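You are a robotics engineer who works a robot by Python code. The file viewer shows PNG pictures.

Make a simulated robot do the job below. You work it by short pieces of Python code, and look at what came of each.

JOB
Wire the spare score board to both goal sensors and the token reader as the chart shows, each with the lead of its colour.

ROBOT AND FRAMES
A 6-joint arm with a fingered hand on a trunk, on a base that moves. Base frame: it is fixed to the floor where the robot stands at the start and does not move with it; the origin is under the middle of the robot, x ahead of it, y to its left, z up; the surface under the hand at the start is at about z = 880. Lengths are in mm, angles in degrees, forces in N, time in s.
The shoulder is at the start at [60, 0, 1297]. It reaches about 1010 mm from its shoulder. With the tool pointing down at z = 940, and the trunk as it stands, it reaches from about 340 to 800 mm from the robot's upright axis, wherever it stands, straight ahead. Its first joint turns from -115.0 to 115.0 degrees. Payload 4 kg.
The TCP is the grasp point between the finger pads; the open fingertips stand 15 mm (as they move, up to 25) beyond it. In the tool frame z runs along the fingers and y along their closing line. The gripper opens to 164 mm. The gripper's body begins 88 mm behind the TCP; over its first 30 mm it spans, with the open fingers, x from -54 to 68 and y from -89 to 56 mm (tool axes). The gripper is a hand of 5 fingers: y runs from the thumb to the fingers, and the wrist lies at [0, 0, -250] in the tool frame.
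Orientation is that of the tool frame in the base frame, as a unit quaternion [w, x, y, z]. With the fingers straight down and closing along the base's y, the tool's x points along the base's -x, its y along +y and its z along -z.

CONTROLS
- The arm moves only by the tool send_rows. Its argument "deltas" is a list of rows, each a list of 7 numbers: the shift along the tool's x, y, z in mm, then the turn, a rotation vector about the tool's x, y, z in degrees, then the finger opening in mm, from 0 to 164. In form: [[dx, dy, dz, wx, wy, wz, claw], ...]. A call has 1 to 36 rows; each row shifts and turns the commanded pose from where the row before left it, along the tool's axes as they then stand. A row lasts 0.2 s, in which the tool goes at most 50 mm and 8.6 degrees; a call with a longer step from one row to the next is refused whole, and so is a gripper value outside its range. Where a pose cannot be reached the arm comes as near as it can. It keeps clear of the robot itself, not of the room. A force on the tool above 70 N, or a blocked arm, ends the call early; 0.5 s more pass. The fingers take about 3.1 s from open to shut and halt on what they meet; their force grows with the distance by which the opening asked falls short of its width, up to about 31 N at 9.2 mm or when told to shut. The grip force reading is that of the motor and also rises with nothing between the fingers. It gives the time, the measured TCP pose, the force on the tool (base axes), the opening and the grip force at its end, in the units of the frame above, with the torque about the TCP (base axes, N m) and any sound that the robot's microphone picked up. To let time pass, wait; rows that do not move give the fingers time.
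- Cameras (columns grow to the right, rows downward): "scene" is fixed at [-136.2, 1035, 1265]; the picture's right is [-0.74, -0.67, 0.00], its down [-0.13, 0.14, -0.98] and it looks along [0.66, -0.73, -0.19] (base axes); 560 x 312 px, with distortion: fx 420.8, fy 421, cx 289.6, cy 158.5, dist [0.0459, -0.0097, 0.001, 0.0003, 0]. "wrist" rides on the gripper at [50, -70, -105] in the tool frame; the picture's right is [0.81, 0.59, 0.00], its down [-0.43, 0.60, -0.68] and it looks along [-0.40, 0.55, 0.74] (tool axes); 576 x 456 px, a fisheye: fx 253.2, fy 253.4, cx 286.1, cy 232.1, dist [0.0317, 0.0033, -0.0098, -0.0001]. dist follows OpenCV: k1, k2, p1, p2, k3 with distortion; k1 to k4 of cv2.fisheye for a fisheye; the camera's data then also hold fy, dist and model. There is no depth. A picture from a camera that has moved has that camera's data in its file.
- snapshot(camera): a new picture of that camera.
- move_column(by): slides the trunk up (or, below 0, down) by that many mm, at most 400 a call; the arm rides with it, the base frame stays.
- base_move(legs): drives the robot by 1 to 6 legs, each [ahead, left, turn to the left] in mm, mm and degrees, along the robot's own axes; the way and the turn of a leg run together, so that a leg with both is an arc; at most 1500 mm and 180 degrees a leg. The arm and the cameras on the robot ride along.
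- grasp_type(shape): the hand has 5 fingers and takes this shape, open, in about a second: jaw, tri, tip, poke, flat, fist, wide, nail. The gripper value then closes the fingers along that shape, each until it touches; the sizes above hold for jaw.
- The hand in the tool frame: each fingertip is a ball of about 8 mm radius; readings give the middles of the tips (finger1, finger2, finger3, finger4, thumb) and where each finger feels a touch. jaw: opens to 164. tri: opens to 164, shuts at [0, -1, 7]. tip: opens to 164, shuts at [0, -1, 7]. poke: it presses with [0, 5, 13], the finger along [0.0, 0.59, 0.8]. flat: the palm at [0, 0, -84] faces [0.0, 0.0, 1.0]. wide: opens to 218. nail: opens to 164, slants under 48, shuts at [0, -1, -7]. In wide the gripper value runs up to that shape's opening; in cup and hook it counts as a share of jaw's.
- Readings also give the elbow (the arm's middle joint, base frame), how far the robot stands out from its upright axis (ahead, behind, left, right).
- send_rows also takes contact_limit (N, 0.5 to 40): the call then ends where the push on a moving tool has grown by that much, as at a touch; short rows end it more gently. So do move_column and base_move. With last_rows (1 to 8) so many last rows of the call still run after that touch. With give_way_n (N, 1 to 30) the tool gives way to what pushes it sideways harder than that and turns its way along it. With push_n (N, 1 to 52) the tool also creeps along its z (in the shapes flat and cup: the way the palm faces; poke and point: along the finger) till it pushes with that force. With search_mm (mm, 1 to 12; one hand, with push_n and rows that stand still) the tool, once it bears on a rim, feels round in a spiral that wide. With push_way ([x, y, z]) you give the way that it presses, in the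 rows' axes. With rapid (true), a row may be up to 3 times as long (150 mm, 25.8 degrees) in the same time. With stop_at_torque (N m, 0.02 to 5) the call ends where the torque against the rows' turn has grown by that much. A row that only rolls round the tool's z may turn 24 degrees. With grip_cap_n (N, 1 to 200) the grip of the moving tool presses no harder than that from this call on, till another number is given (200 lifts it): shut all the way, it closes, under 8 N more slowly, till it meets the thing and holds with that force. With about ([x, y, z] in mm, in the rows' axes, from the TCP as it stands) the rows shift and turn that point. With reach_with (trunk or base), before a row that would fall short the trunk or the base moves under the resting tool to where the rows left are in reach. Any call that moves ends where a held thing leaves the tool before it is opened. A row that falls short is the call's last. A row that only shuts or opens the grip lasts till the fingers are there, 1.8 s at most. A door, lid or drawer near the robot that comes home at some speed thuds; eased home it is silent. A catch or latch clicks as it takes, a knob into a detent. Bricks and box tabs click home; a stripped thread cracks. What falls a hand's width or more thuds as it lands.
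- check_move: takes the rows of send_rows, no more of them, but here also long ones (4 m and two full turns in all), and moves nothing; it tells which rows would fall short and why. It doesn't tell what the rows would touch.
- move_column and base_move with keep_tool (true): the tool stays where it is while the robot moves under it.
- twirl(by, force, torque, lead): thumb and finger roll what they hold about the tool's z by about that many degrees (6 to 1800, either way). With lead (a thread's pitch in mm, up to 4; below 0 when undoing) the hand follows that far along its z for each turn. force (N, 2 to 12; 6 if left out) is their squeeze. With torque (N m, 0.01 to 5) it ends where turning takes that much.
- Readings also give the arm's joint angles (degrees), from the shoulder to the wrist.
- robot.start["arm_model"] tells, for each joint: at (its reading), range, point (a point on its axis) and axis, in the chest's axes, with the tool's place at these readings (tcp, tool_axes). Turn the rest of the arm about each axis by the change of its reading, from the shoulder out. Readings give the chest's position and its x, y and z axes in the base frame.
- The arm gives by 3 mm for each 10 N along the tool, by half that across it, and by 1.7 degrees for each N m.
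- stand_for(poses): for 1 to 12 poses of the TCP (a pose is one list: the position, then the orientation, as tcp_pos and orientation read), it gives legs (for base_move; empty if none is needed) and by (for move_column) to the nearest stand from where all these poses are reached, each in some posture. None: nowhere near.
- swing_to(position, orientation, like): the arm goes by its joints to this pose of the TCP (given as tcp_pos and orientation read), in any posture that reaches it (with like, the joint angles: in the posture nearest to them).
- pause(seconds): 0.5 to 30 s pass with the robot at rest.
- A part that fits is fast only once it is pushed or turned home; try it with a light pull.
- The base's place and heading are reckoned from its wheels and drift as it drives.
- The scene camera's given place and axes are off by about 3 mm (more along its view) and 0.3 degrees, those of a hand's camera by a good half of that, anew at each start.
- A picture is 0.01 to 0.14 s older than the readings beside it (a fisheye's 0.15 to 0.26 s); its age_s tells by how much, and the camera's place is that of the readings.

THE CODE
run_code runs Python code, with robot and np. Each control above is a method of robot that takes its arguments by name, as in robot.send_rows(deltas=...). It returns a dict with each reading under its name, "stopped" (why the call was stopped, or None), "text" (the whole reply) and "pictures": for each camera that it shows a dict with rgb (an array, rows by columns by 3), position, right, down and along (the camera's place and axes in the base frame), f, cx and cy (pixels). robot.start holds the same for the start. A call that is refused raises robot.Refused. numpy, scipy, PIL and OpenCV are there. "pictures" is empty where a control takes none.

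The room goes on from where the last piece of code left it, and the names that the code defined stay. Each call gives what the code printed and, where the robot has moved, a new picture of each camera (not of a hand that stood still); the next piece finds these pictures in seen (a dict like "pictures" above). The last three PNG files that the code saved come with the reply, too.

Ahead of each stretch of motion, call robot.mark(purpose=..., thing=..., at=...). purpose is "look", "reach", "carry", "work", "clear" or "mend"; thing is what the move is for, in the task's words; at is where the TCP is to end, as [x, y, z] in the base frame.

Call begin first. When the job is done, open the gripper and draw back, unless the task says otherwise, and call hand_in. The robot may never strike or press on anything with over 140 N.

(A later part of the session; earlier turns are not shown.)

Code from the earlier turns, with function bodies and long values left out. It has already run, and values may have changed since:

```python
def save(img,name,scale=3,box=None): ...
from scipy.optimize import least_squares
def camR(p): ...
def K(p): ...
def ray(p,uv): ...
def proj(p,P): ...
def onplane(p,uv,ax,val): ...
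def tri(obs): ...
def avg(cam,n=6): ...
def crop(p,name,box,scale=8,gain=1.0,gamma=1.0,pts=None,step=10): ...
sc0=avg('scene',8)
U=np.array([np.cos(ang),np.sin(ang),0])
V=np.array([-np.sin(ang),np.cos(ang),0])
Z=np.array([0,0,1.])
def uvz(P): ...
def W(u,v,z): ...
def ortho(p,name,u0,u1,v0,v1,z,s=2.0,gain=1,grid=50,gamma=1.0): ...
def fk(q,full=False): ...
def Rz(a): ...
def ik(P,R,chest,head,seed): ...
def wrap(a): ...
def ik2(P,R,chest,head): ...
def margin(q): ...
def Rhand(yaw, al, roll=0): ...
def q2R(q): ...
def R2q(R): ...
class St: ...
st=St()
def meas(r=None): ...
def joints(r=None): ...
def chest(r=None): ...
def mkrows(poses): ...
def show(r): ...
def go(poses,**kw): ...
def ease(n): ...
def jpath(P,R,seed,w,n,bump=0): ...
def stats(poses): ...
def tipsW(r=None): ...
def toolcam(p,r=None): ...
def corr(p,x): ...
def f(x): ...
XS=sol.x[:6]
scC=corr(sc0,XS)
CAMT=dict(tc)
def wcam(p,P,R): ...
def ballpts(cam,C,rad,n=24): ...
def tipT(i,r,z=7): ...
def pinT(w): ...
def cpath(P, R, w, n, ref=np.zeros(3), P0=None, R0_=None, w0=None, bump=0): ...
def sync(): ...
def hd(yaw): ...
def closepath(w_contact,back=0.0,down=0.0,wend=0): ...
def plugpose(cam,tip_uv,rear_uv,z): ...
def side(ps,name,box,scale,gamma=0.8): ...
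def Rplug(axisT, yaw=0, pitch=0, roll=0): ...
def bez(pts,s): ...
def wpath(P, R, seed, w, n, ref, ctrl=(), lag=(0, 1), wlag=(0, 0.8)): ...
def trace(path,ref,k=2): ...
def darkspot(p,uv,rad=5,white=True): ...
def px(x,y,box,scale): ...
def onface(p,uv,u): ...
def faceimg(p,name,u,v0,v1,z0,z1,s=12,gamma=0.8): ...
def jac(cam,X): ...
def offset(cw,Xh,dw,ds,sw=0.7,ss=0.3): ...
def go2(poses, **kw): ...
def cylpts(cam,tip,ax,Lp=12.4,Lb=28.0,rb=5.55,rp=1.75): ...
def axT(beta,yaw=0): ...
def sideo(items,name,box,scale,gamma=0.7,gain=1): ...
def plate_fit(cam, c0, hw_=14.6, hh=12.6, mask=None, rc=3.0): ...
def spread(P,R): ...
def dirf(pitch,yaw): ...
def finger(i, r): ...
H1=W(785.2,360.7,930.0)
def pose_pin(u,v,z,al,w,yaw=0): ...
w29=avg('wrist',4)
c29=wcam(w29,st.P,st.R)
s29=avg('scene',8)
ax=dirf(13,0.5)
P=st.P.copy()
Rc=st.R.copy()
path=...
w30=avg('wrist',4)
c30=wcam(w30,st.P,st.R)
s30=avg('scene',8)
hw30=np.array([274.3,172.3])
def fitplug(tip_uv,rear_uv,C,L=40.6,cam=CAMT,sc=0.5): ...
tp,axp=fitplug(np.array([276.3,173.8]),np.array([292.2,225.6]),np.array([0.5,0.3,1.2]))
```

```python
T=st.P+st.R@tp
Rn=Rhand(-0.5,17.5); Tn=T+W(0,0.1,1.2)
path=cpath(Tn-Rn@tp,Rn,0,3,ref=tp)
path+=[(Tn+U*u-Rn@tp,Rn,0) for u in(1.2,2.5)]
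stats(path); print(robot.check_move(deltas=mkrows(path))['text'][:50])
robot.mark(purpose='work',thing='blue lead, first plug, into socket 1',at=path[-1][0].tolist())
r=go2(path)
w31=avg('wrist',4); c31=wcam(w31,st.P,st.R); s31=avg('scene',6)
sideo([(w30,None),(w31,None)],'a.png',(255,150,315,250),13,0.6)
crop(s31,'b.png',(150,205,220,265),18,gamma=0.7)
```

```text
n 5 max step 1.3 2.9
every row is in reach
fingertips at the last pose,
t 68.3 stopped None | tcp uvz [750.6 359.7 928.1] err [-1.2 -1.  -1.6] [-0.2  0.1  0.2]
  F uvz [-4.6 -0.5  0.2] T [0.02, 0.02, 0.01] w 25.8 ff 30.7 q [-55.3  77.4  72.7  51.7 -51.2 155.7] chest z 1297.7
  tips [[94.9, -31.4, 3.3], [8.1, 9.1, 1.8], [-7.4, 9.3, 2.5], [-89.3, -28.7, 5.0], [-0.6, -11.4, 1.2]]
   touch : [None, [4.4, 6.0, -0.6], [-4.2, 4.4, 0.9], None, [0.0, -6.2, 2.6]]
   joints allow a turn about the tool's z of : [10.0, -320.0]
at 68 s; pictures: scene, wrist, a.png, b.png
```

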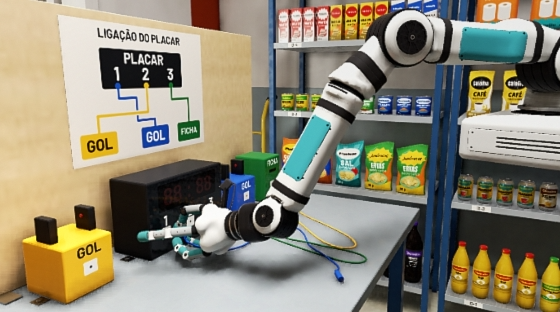

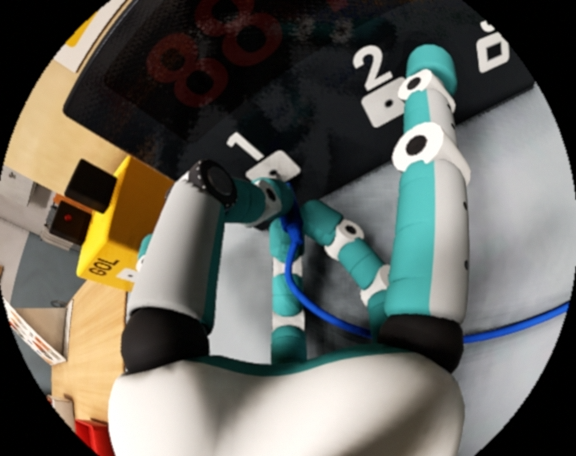

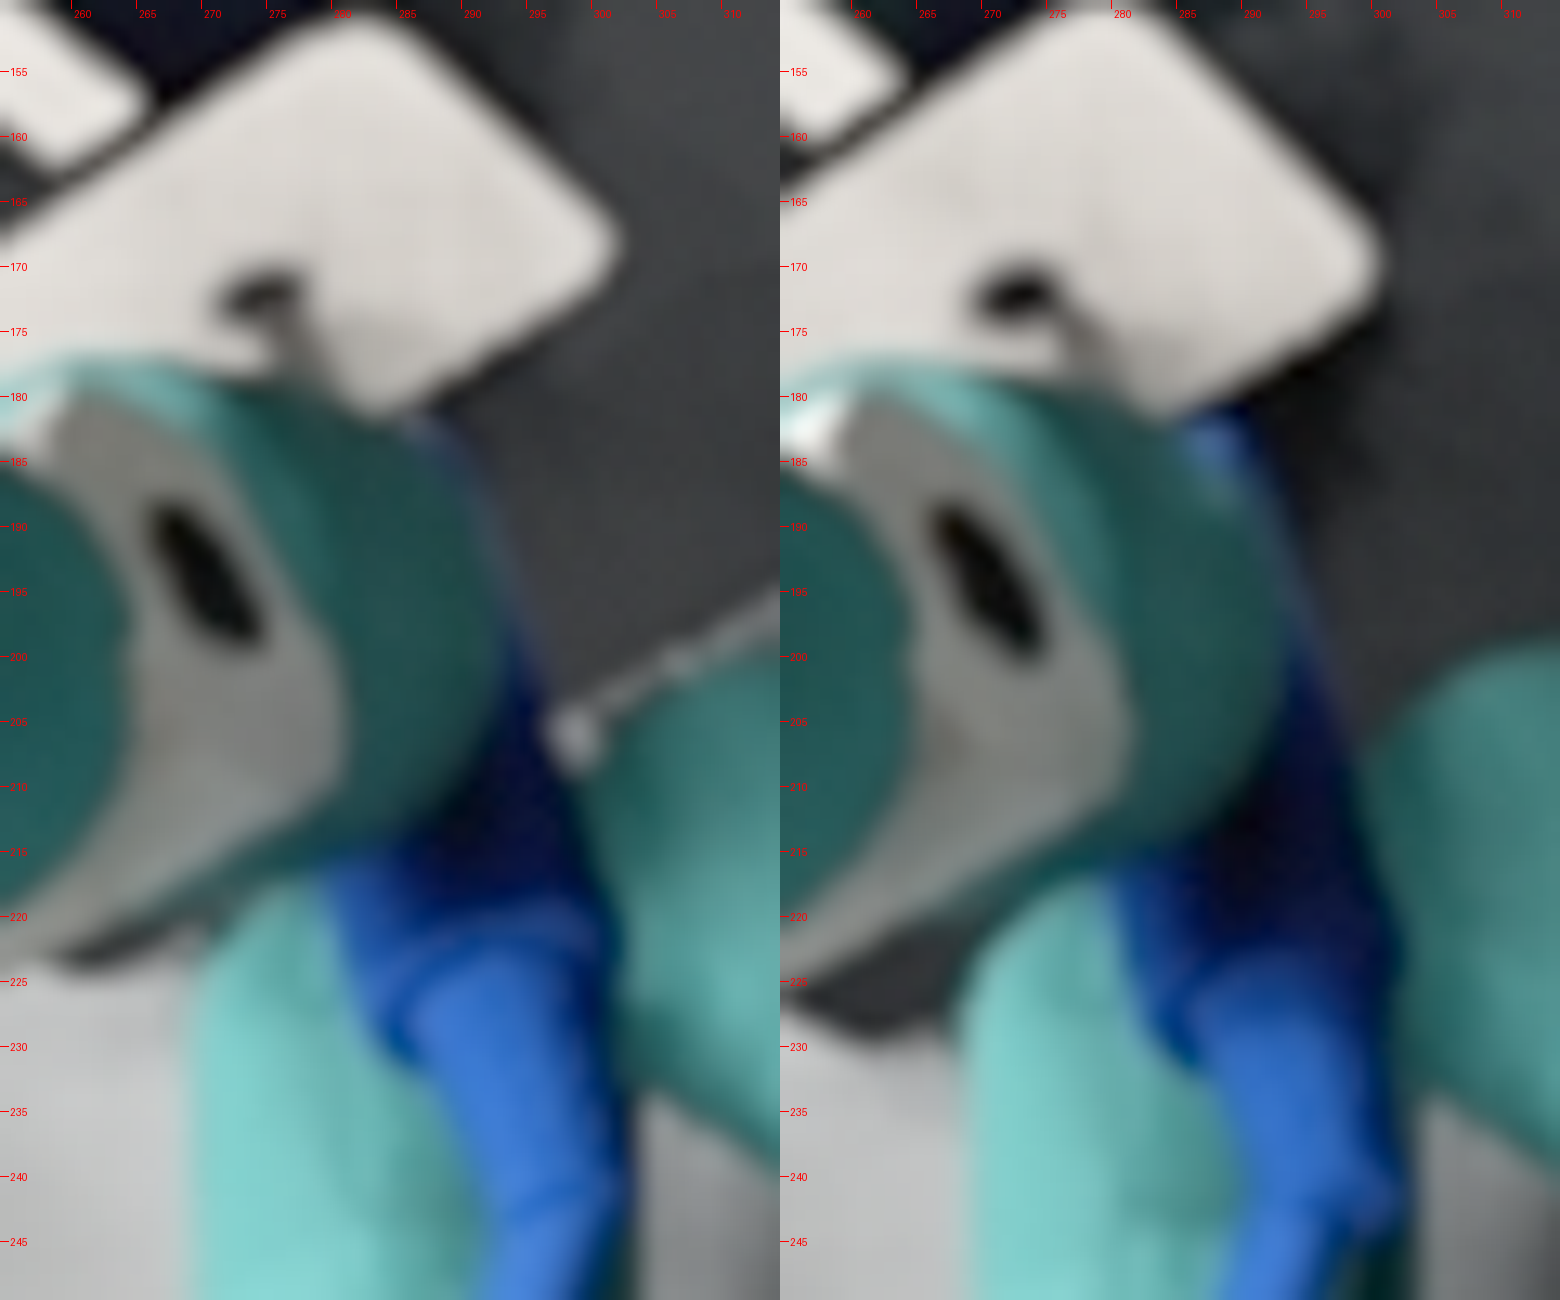

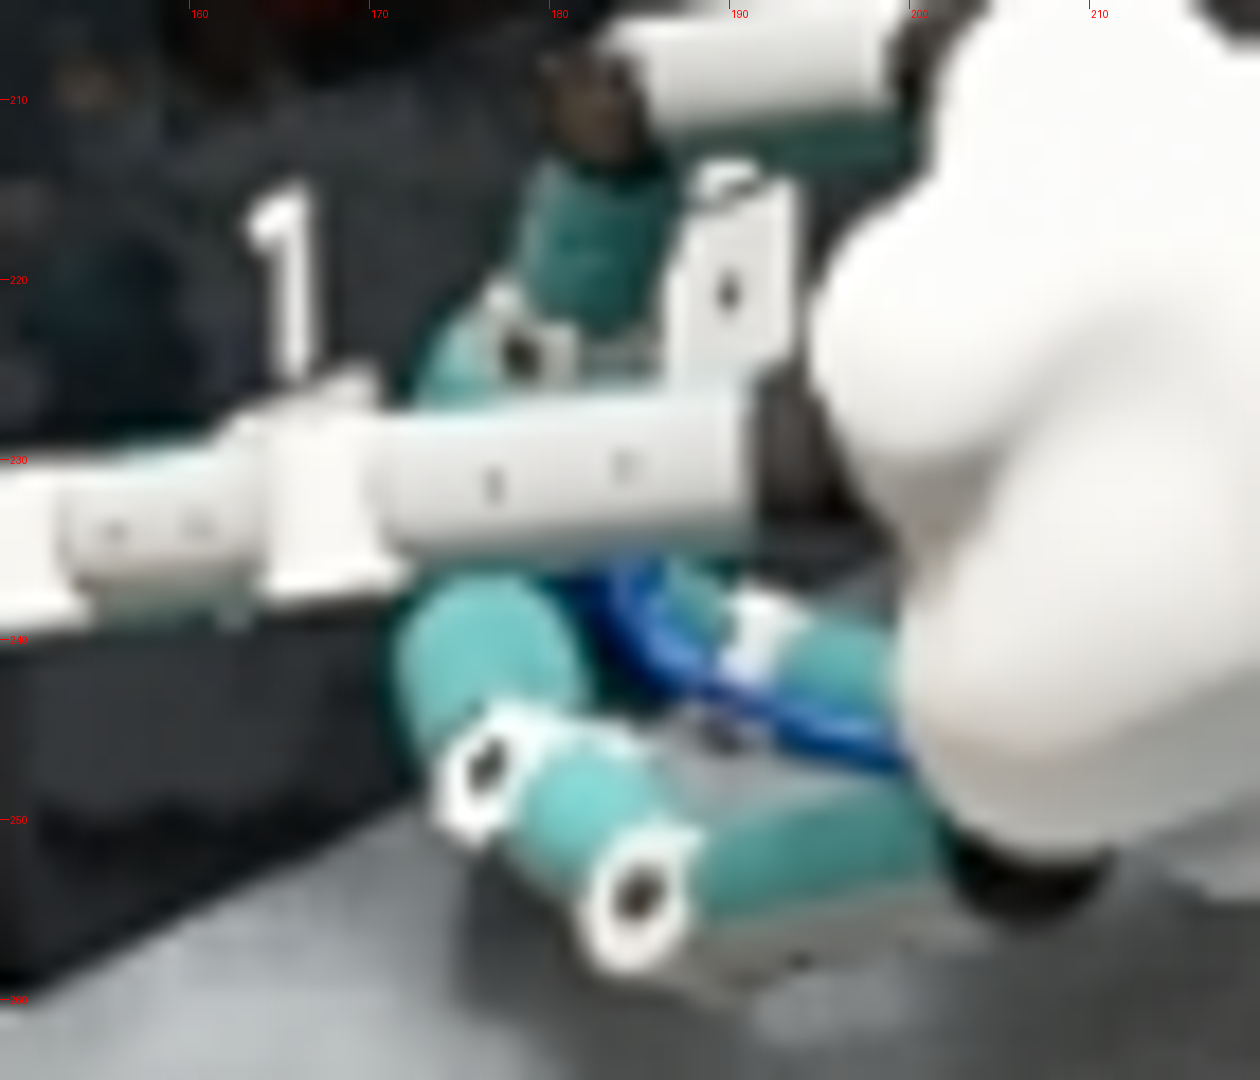

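```python
import inspect
print(uvz(st.P), st.w)
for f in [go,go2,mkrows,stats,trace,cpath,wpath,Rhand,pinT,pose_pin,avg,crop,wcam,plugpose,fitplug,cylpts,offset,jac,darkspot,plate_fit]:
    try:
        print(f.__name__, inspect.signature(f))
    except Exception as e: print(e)
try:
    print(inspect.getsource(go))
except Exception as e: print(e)
```

```text
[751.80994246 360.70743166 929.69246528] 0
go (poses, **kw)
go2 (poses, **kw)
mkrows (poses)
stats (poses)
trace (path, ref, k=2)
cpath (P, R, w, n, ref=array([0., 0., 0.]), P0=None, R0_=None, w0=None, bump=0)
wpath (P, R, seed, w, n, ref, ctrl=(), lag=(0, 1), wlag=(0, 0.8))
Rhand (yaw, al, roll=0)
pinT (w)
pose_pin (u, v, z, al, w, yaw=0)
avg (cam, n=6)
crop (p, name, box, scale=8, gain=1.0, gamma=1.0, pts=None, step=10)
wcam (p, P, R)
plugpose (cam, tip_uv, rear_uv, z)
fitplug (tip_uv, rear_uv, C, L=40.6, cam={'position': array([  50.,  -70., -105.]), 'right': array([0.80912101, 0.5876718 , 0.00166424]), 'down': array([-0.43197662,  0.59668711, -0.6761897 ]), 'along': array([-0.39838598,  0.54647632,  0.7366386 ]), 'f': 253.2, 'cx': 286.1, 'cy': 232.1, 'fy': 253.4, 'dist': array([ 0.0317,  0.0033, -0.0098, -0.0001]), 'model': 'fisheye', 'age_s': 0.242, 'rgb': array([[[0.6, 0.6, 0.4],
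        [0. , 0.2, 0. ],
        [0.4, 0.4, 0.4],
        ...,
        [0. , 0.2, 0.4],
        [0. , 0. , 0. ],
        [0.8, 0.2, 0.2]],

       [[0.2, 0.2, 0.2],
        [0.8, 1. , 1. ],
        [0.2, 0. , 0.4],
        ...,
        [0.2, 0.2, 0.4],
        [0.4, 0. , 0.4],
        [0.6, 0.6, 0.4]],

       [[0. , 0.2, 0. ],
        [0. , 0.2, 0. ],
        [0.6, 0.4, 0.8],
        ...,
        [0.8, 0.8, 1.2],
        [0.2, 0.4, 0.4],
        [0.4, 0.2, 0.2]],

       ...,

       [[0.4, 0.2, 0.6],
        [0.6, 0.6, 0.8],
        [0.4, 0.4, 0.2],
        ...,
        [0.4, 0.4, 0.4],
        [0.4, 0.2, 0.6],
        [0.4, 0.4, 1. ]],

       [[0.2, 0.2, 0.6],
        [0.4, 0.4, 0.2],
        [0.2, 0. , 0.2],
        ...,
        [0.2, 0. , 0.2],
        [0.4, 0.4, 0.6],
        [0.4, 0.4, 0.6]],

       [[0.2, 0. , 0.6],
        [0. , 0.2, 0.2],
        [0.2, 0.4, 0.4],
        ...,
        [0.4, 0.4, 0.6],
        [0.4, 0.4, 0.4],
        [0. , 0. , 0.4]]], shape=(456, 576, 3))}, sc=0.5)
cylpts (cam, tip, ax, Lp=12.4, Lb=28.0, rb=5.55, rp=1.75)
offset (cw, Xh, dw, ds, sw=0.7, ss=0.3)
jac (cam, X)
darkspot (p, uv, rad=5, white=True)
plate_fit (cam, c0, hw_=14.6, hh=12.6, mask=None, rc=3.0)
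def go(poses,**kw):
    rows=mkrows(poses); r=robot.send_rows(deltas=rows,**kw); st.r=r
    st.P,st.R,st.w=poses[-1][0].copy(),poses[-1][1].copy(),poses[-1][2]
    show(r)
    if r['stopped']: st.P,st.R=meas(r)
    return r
at 68 s; pictures: none, as the robot has not moved
```

```python
p=avg('wrist',4)
crop(p,'a1.png',(220,120,340,240),scale=7)
from PIL import Image
Image.fromarray(np.clip(p['rgb'],0,255).astype(np.uint8)).resize((1152,912)).save('a2.png')
```

```text
at 68 s; pictures: a1.png, a2.png
```

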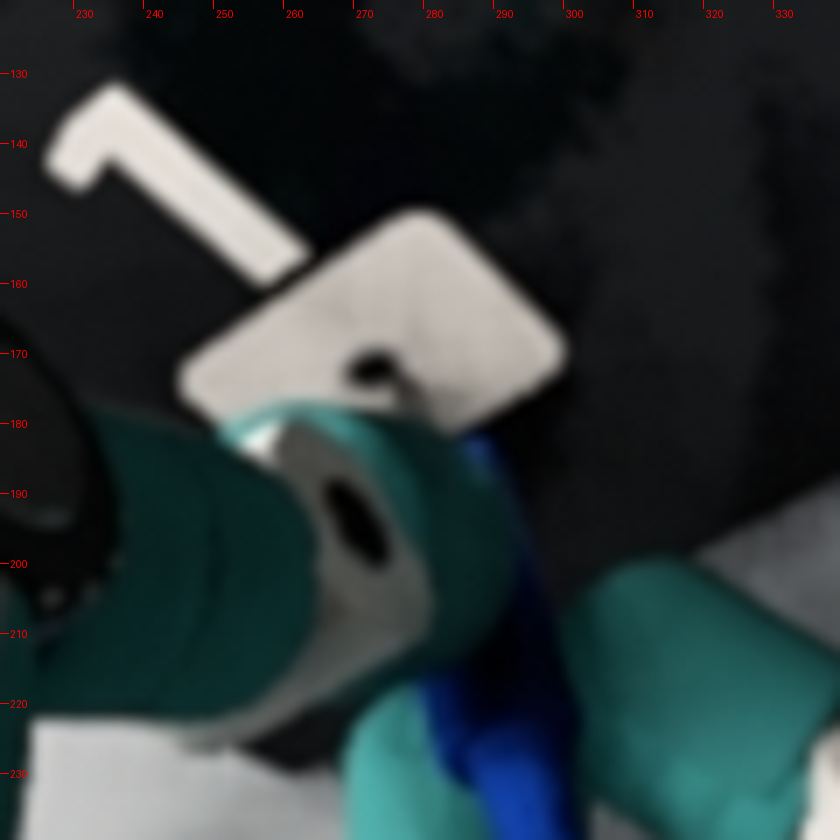

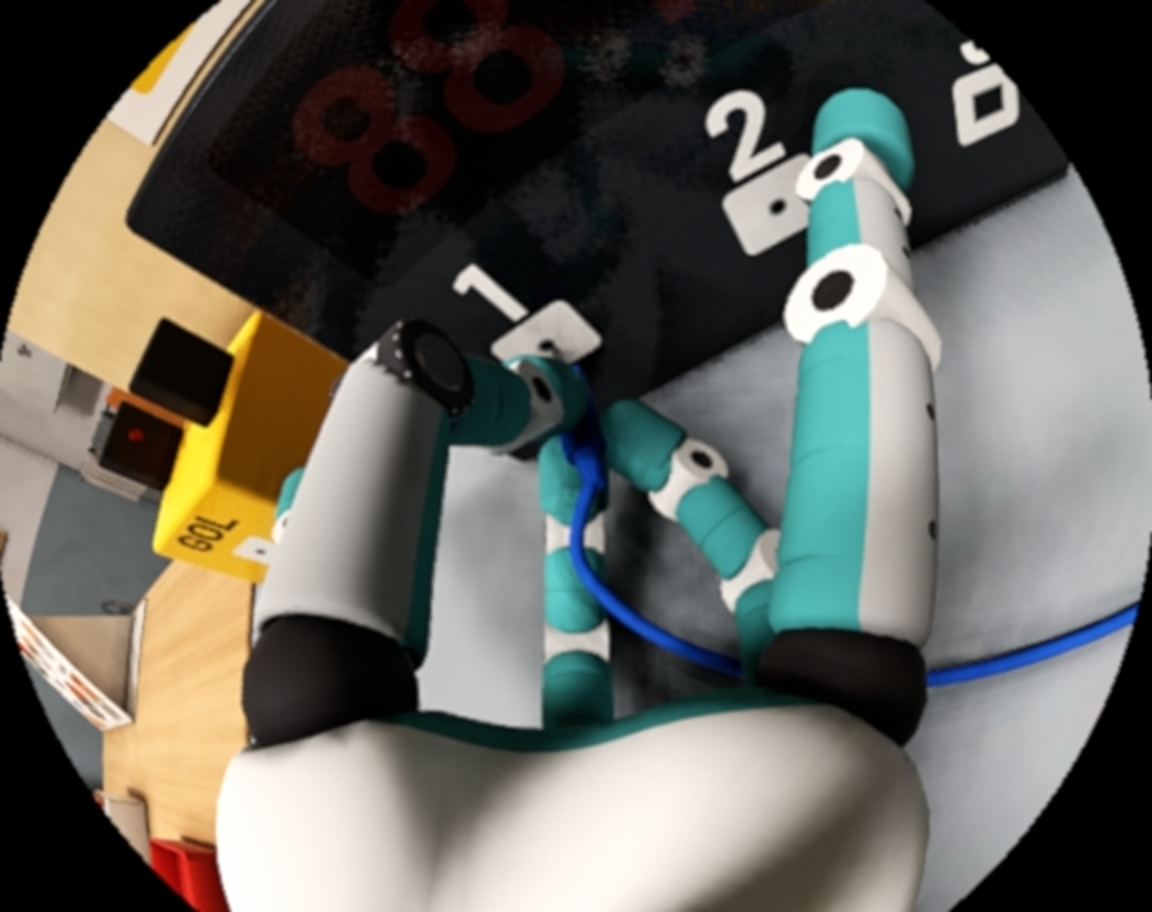

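```python
P1=st.P+(-2.2*U+0.3*V+0.5*Z); P2=st.P+(-2.0*U+1.2*V+2.3*Z)
robot.mark(purpose='work',thing='blue lead plug into socket 1',at=[float(x) for x in P2])
r=go([(P1,st.R,0),(P2,st.R,0),(P2,st.R,0)])
p=avg('wrist',5); crop(p,'a1.png',(240,140,320,220),scale=10)
```

```text
t 69.0 stopped None | tcp uvz [750.9 361.  929.6] err [ 1.1 -0.9 -2.4] [-0.2  0.1  0.2]
  F uvz [-4.1 -0.5 -0.8] T [-0.03, 0.01, -0.03] w 25.8 ff 30.7 q [-55.4  77.2  72.8  51.8 -51.2 155.6] chest z 1297.6
  tips [[94.9, -31.4, 3.3], [8.1, 9.1, 1.8], [-7.4, 9.3, 2.5], [-89.3, -28.7, 5.0], [-0.6, -11.4, 1.2]]
   touch : [None, [3.8, 4.4, 0.0], [-4.6, 4.7, 0.9], None, [-0.7, -6.4, 1.4]]
   joints allow a turn about the tool's z of : [10.0, -320.0]
at 69 s; pictures: scene, wrist, a1.png
```

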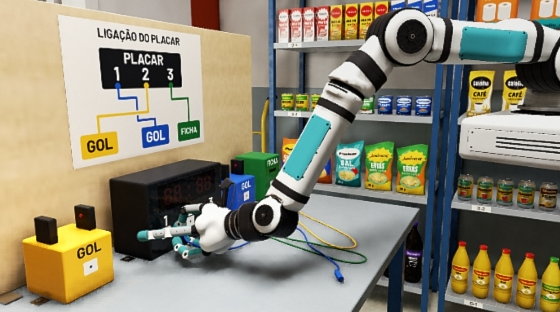

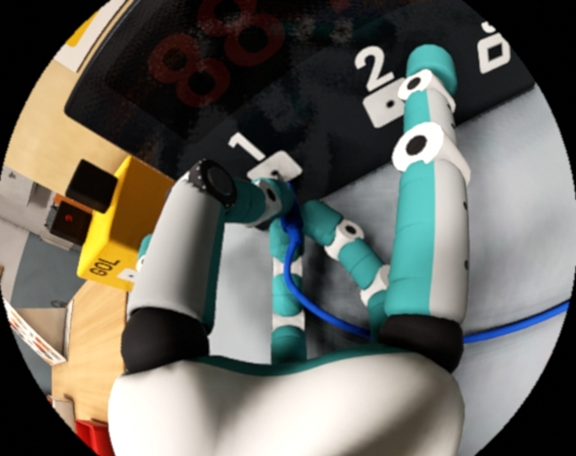

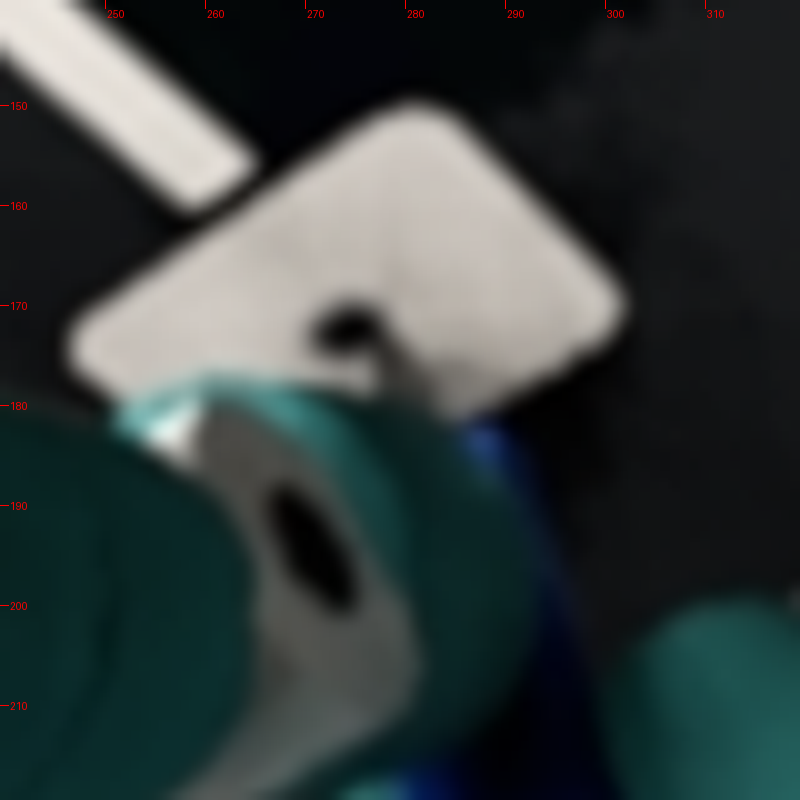

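```python
robot.mark(purpose='work',thing='blue lead plug into socket 1',at=[float(x) for x in st.P+13*U])
pw=[float(x) for x in st.R.T@U]
r=robot.send_rows(deltas=[[0,0,0,0,0,0,0]]*3,push_n=18,search_mm=3,push_way=pw); st.r=r
show(r); print(r['text'][:1500])
p=avg('wrist',5); crop(p,'a1.png',(220,130,340,250),scale=7)
```

```text
t 76.3 stopped stopped in row 3: it sank and bears again, or is held from two sides; the commanded pose is now the measured one | tcp uvz [764.9 361.4 931.4] err [15.1 -0.5 -0.6] [-0.2 -0.8 -0.1]
  F uvz [-4.4  2.  -0.2] T [-0.02, -0.05, 0.0] w 25.8 ff 30.8 q [-54.8  78.7  69.4  52.2 -50.6 154.1] chest z 1297.7
  tips [[94.4, -29.6, 3.2], [7.1, 8.6, 2.3], [-8.2, 9.6, 1.6], [-89.3, -28.7, 5.0], [-0.1, -10.4, 1.3]]
   mean force : [-4.88, -1.65, 0.21]
   touch : [None, [4.0, 6.7, -0.7], [-4.1, 4.6, 1.2], None, [0.1, -5.5, 2.2]]
   joints allow a turn about the tool's z of : [10.0, -320.0]
   the tool went since the first touch : [13.4, 4.8, 2.3]
   heard : snap
   stopped in row 3 : it sank and bears again, or is held from two sides; the commanded pose is now the measured one
clock: 76.3
tcp_pos: [637.9, 555.7, 931.4]
orientation: [-0.472, 0.639, -0.486, 0.364]
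ft_force: [-4.8, 0.7, -0.2]
mean force: [-4.88, -1.65, 0.21]
torque: [-0.02, -0.05, 0.0]
width: 25.8
finger_force: 30.8
shape: tri
fingertips: [[94.4, -29.6, 3.2], [7.1, 8.6, 2.3], [-8.2, 9.6, 1.6], [-89.3, -28.7, 5.0], [-0.1, -10.4, 1.3]]
touch: [-, [4.0, 6.7, -0.7], [-4.1, 4.6, 1.2], -, [0.1, -5.5, 2.2]]
joint angles: [-54.8, 78.7, 0.0, 69.4, 52.2, -50.6, 154.1]
elbow: [263.7, 287.1, 1328.0]
joints allow a turn about the tool's z of: [10.0, -320.0]
the tool went since the first touch: [13.4, 4.8, 2.3]
trunk travel left (down, up): [-825.0, 165.0]
robot x, y, heading: [1.6, 2.1, -0.0]
stands out: [685.0, 308.0, 658.0, 308.0]
chest position: [1.7, 4.4, 1297.7]
chest axes: [[1.0, -0.0003, -0.0007], [0.0003, 1.0, -0.0029], [0.0007, 0.0029, 1.0]]
heard: snap
stopped in row 3: it sank and bears again, or is held from two sides; the commanded pose is now the measured one
at 76 s; pictures: scene, wrist, a1.png
```

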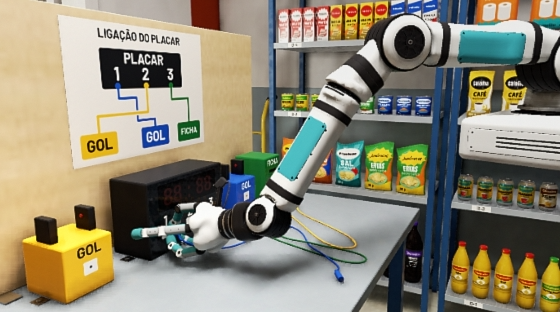

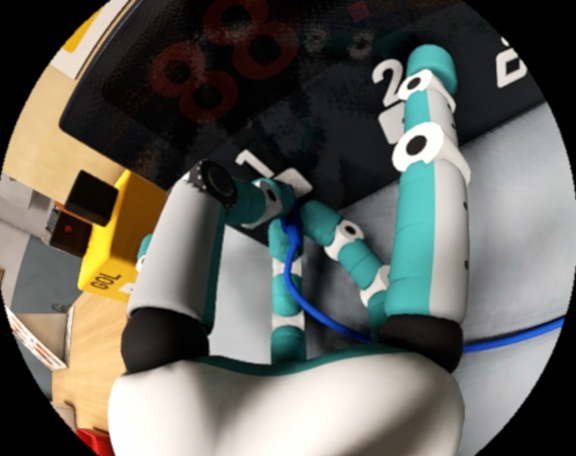

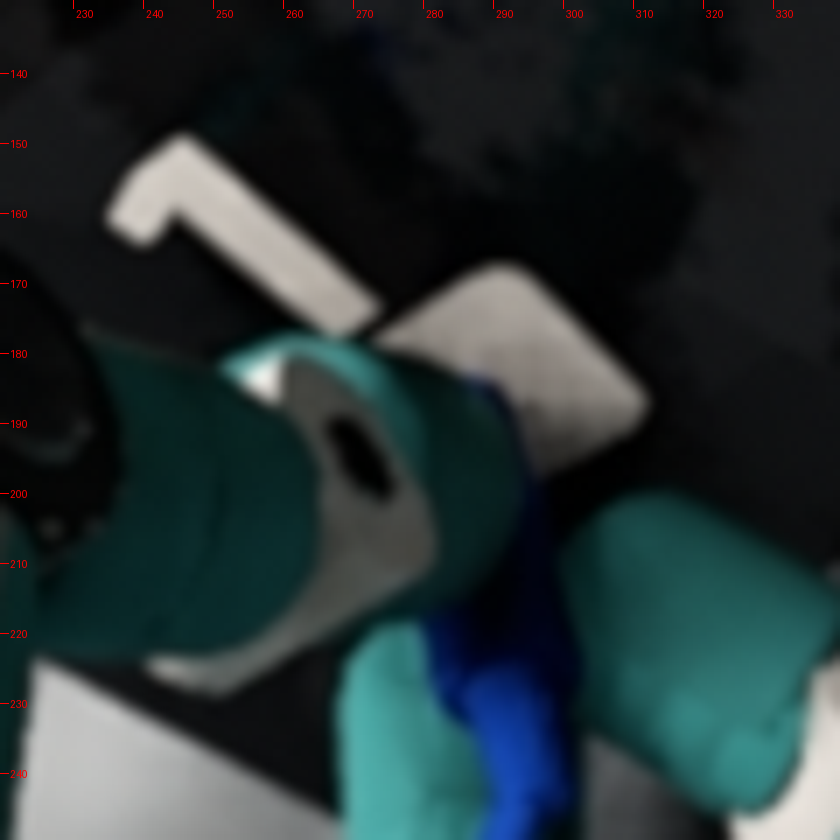

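```python
sync(); st.w=0; Phome1=st.P.copy(); Rhome1=st.R.copy()
robot.mark(purpose='work',thing='blue lead plug in socket 1, light pull',at=[float(x) for x in st.P-3*U])
r=go([(st.P-1.5*U,st.R,0),(st.P-3*U,st.R,0),(st.P-3*U,st.R,0),(st.P-3*U,st.R,0)])
p=avg('wrist',5); crop(p,'a1.png',(220,130,340,250),scale=7)
```

```text
t 77.1 stopped None | tcp uvz [764.5 361.4 931.4] err [2.6 0.  0. ] [ 0.2  0.1 -0.1]
  F uvz [-0.4  0.   0.6] T [0.01, -0.04, 0.0] w 25.5 ff 31.4 q [-54.9  78.6  69.6  52.2 -50.7 154.3] chest z 1296.0
  tips [[94.4, -29.6, 3.2], [7.1, 8.6, 2.3], [-8.2, 9.6, 1.6], [-89.3, -28.7, 5.0], [-0.1, -10.4, 1.3]]
   mean force : [-0.55, 0.5, 1.11]
   touch : [None, [4.7, 6.1, 1.0], [-4.1, 4.8, 1.9], None, [0.7, -6.3, 1.6]]
   joints allow a turn about the tool's z of : [10.0, -320.0]
at 77 s; pictures: scene, wrist, a1.png
```

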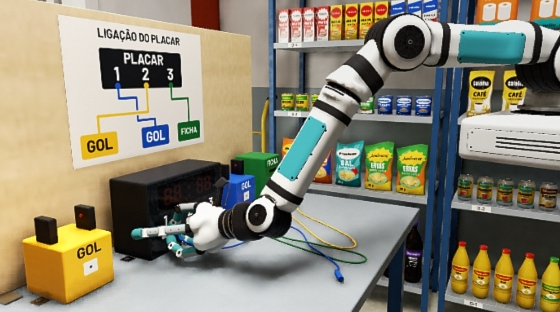

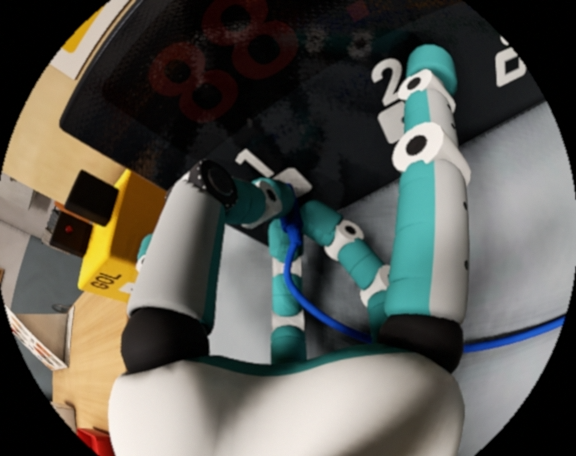

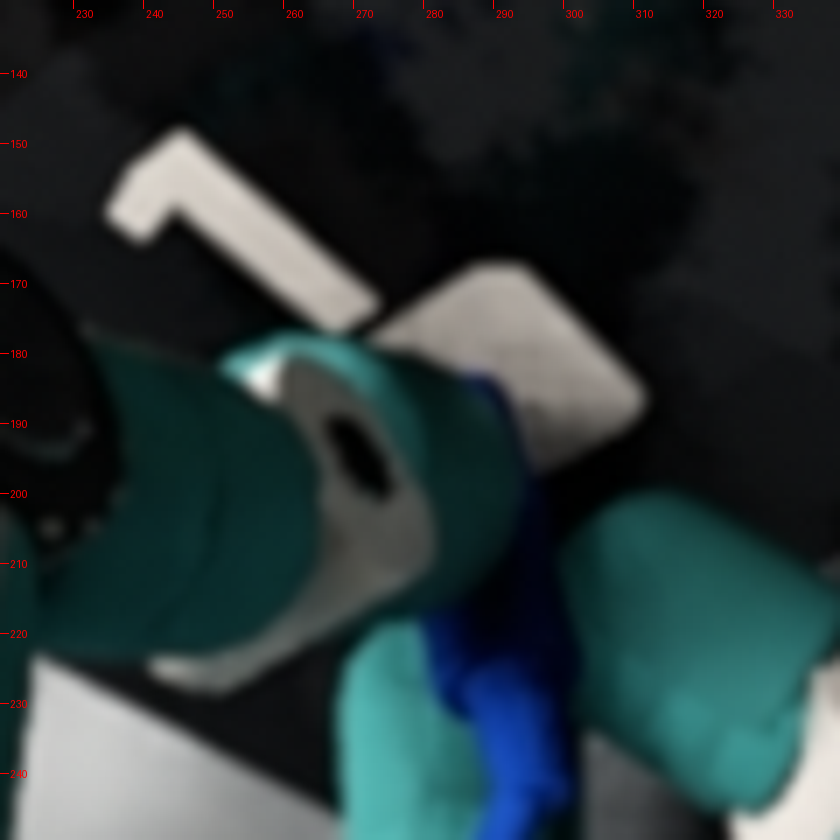

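```python
r=go([(st.P-2.2*U,st.R,0)]*3)
p=avg('wrist',5); crop(p,'a1.png',(220,130,340,250),scale=7)
```

```text
t 77.8 stopped None | tcp uvz [763.6 361.3 931.8] err [ 3.9 -0.2  0.4] [ 0.2  0.  -0. ]
  F uvz [6.5 1.1 0.9] T [0.02, -0.05, 0.01] w 25.4 ff 30.7 q [-54.9  78.3  70.1  52.1 -51.  154.6] chest z 1296.5
  tips [[94.4, -29.6, 3.2], [7.1, 8.6, 2.3], [-8.8, 7.6, 2.0], [-89.3, -28.7, 5.0], [-0.1, -10.4, 1.3]]
   mean force : [5.83, 1.99, 0.66]
   touch : [None, [3.1, 4.7, 1.0], [-3.8, 6.0, 1.1], None, [-0.2, -6.4, 3.0]]
   joints allow a turn about the tool's z of : [10.0, -320.0]
at 78 s; pictures: scene, wrist, a1.png
```

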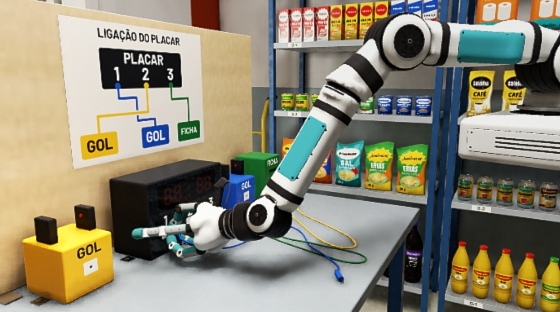

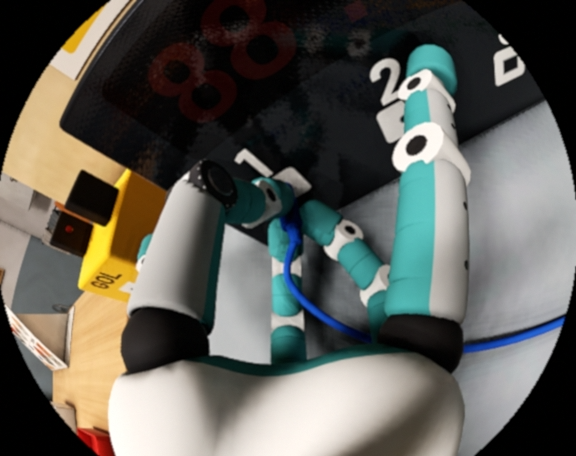

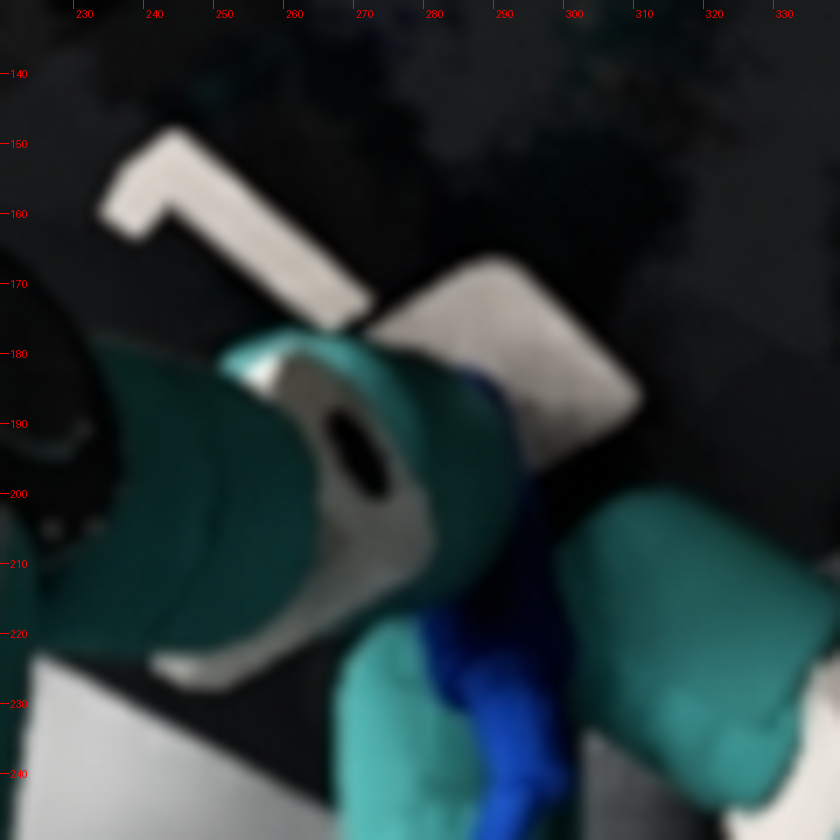

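```python
tg={}
def pk(u,v,yaw): return pose_pin(u-10*np.cos(np.radians(yaw)),v-10*np.sin(np.radians(yaw)),889,44,30,yaw)[:2]
tg['bB']=[pose_pin(412,298,889,44,30,129)[:2]]
tg['yA']=[pk(689,-98,-38)]; tg['yB']=[pk(714,-67,-30)]; tg['gA']=[pk(698,90,-19)]; tg['gB']=[pk(711,128,-19)]
for nm,v in dict(sB=36.5,s2=280.5,sY=552,s3=200.5,sG=-118).items():
    tg[nm]=[pose_pin(750,v,932,42,24)[:2],(W(765,v,931),Rhand(0,18))]
for u0 in (0,-100):
  for hz in (1297,1150,1050):
    print('u0',u0,'trunk',hz)
    for v0 in (-250,-100,0,50,100,150,200,250):
        c=W(u0,v0,hz); s=''
        for nm,L in tg.items():
            qs=[ik2(P,R,c,0) for P,R in L]
            m=min(margin(q[0]) if q[2]<1 else -99 for q in qs)
            s+=' %s %3d%s'%(nm,m,'L' if qs[0][0][4]*np.sign(qs[0][0][3])>0 else 'R')
        print('%5d'%v0,s)
im1=ortho(scC if 'rgb' in scC else sc0,None,340,820,-240,640,881,s=1.3); im1.save('a1.png')
s_=corr(avg('scene',6),XS); ortho(s_,'a2.png',340,820,-240,640,881,s=1.3)
```

```text
u0 0 trunk 1297
 -250  bB  25L yA  38R yB  42R gA -48R gB -37R sB  25R s2 -99R sY -99R s3  34R sG   4R
 -100  bB  26L yA  44R yB  47R gA  47R gB  46R sB   4R s2  32R sY -99R s3  27R sG -15L
    0  bB  26L yA  43R yB  36R gA  41R gB  49R sB  -8R s2  24R sY -99R s3  13R sG  -2L
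   50  bB  25L yA  36R yB  29R gA  31R gB  40R sB -15R s2  17R sY  -7R s3   6R sG   4L
  100  bB  25L yA  29R yB  21R gA  22R gB  31R sB  -9L s2  10R sY  34R s3   0R sG  11L
  150  bB  24L yA  23R yB  14R gA  14R gB  22R sB  -2L s2   3R sY  33R s3  -6R sG  17L
  200  bB  23L yA  17R yB   6R gA   5R gB  13R sB   3L s2  -2R sY  31R s3 -13R sG  24L
  250  bB  22L yA  11R yB   0R gA  -2R gB   4R sB  10L s2  -9R sY  27R s3 -11L sG  31L
u0 0 trunk 1150
 -250  bB  21L yA  36R yB  40R gA -58R gB -48R sB  29R s2  28R sY -99R s3  35R sG   6R
 -100  bB  20L yA  39R yB  41R gA  46R gB  46R sB   7R s2  35R sY -99R s3  31R sG -15L
    0  bB  19L yA  36R yB  38R gA  37R gB  42R sB  -7R s2  28R sY -99R s3  16R sG   0L
   50  bB  18L yA  35R yB  38R gA  34R gB  39R sB -15R s2  21R sY  35R s3   9R sG   6L
  100  bB  16L yA  36R yB  38R gA  32R gB  36R sB  -8L s2  13R sY  35R s3   1R sG  14L
  150  bB  15L yA  38R yB  33R gA  30R gB  35R sB  -1L s2   6R sY  35R s3  -5R sG  21L
  200  bB  13L yA  37R yB  24R gA  19R gB  30R sB   6L s2  -1R sY  35R s3 -13R sG  29L
  250  bB  11L yA  32R yB  14R gA   6R gB  18R sB  13L s2  -8R sY  31R s3 -11L sG  35L
u0 0 trunk 1050
 -250  bB  16L yA  32R yB  36R gA  34R gB  30R sB  36R s2  -6R sY -99R s3  37R sG  10R
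 -100  bB  14L yA  38R yB  41R gA  45R gB -73R sB  11R s2  39R sY -99R s3  38R sG -15L
    0  bB  11L yA  35R yB  37R gA  36R gB  42R sB  -6R s2  35R sY -99R s3  22R sG   2L
   50  bB  10L yA  35R yB  37R gA  33R gB  38R sB -15R s2  27R sY -21R s3  13R sG  11L
  100  bB   7L yA  36R yB  37R gA  32R gB  35R sB  -7L s2  18R sY  37R s3   5R sG  19L
  150  bB   5L yA  37R yB  39R gA  31R gB  34R sB   1L s2  10R sY  38R s3  -3R sG  27L
  200  bB   3L yA  40R yB  42R gA  31R gB  33R sB  10L s2   1R sY  39R s3 -12R sG  35L
  250  bB   1L yA  44R yB  45R gA  32R gB  34R sB  18L s2  -7R sY  38R s3 -10L sG  39L
u0 -100 trunk 1297
 -250  bB  13L yA -41R yB -36R gA -18R gB -99R sB  29R s2 -99R sY -99R s3 -99R sG   4R
 -100  bB  17L yA -55R yB -52R gA -48R gB -39R sB   5R s2  26R sY -99R s3  32R sG -15L
    0  bB  17L yA  52R yB  56R gA  55R gB  54R sB  -8R s2  28R sY -99R s3  14R sG  -2L
   50  bB  16L yA  54R yB  53R gA  49R gB  56R sB -15R s2  19R sY -99R s3   7R sG   4L
  100  bB  15L yA  53R yB  47R gA  39R gB  50R sB  -9L s2  11R sY -99R s3   0R sG  12L
  150  bB  14L yA  50R yB  42R gA  30R gB  41R sB  -2L s2   4R sY -99R s3  -6R sG  20L
  200  bB  13L yA  47R yB  38R gA  21R gB  31R sB   4L s2  -2R sY  37R s3 -13R sG  29L
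  250  bB  11L yA  48R yB  36R gA  11R gB  22R sB  11L s2  -9R sY  32R s3 -11L sG  39L
u0 -100 trunk 1150
 -250  bB  10L yA -51R yB -46R gA -33R gB  30R sB  33R s2 -99R sY -99R s3 -99R sG   7R
 -100  bB  12L yA -64R yB -61R gA -57R gB -49R sB   8R s2  41R sY -99R s3  36R sG -15L
    0  bB  10L yA  52R yB  57R gA  56R gB  53R sB  -7R s2  32R sY -99R s3  18R sG   0L
   50  bB   9L yA  55R yB  60R gA  55R gB  57R sB -15R s2  23R sY -99R s3  10R sG   7L
  100  bB   8L yA  58R yB  60R gA  53R gB  58R sB  -8L s2  15R sY -99R s3   2R sG  15L
  150  bB   6L yA  60R yB  62R gA  52R gB  56R sB   0L s2   7R sY  34R s3  -5R sG  24L
  200  bB   5L yA  63R yB  65R gA  49R gB  55R sB   7L s2   0R sY  45R s3 -13R sG  33L
  250  bB   2L yA  67R yB  69R gA  40R gB  54R sB  15L s2  -8R sY  36R s3 -10L sG  42L
u0 -100 trunk 1050
 -250  bB   5L yA  30R yB  34R gA  31R gB  25R sB  41R s2 -99R sY -99R s3 -99R sG  12R
 -100  bB   6L yA  42R yB -62R gA  45R gB  42R sB  13R s2  40R sY -99R s3  44R sG -15L
    0  bB   4L yA  50R yB  54R gA  54R gB  50R sB  -5R s2  40R sY -99R s3  25R sG   3L
   50  bB   2L yA  53R yB  57R gA  54R gB  54R sB -15R s2  31R sY -99R s3  16R sG  13L
  100  bB   0L yA  56R yB  58R gA  52R gB  56R sB  -7L s2  21R sY -99R s3   6R sG  22L
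  150  bB  -1L yA  58R yB  59R gA  52R gB  55R sB   2L s2  12R sY  32R s3  -3R sG  31L
  200  bB  -3L yA  59R yB  50R gA  52R gB  55R sB  12L s2   2R sY  45R s3 -12R sG  41L
  250  bB  -5L yA  52R yB  34R gA  53R gB  55R sB  21L s2  -6R sY  44R s3  -9L sG  47L
at 78 s; pictures: a1.png, a2.png
```

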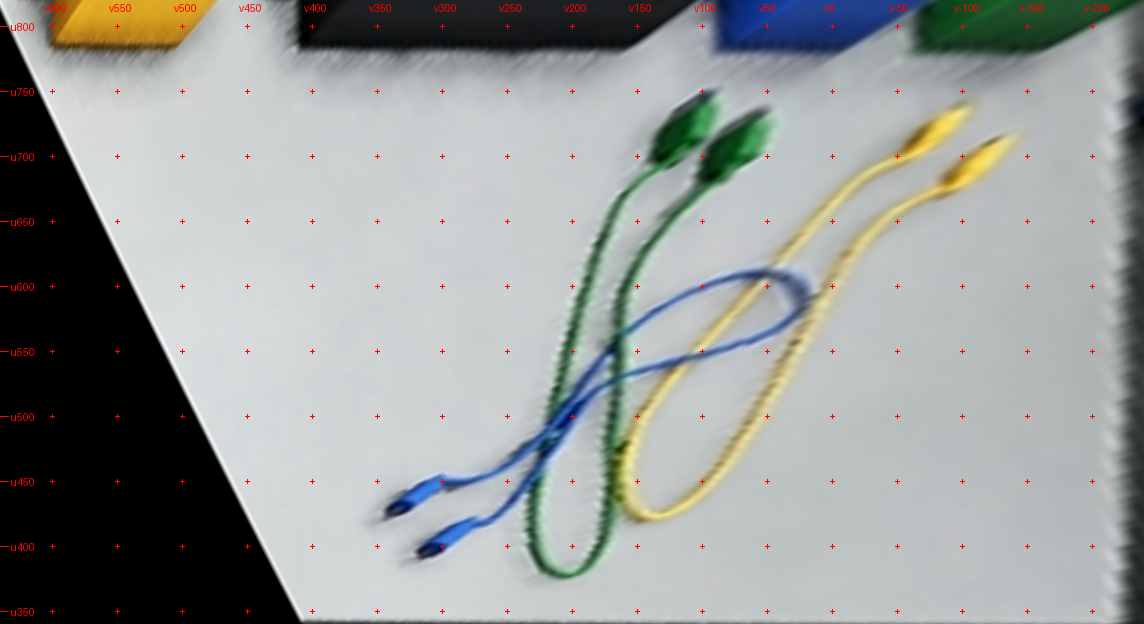

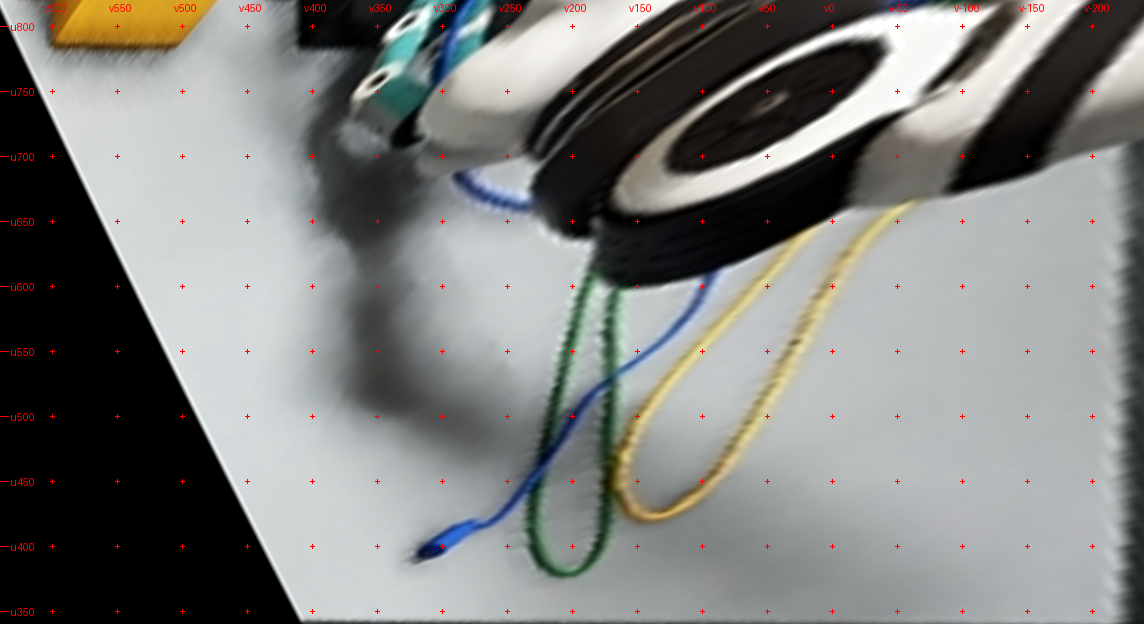

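```python
P0=st.P.copy(); R1=st.R.copy()
Pe=P0-105*U+6*Z
robot.mark(purpose='clear',thing='blue lead plug in socket 1',at=[float(x) for x in Pe])
path=[(P0,R1,29),(P0-3*U,R1,36),(P0-12*U,R1,44),(P0-32*U,R1,52),(P0-62*U+1*Z,R1,52),(P0-90*U+3*Z,R1,52),(Pe,R1,52)]
r=go(path)
w32=avg('wrist',5); c32=wcam(w32,*meas()); 
Image.fromarray(np.clip(w32['rgb'],0,255).astype(np.uint8)).resize((1152,912),Image.BICUBIC).save('a1.png')
s32=corr(avg('scene',6),XS); crop(s32,'a2.png',(120,160,380,290),scale=4)
```

```text
t 81.0 stopped None | tcp uvz [654.7 362.  936.1] err [ 0.   0.6 -1.3] [0.2 0.1 0.1]
  F uvz [ 0.1 -0.3  0.8] T [0.01, 0.0, 0.01] w 51.4 ff 0.1 q [-62.5  70.6  89.4  54.  -60.4 163.3] chest z 1296.3
  tips [[112.9, -36.3, -10.7], [20.1, 28.5, 6.9], [-19.9, 27.1, 6.9], [-110.0, -35.4, -7.8], [0.7, -34.1, 7.6]]
   joints allow a turn about the tool's z of : [10.0, -330.0]
at 81 s; pictures: scene, wrist, a1.png, a2.png
```

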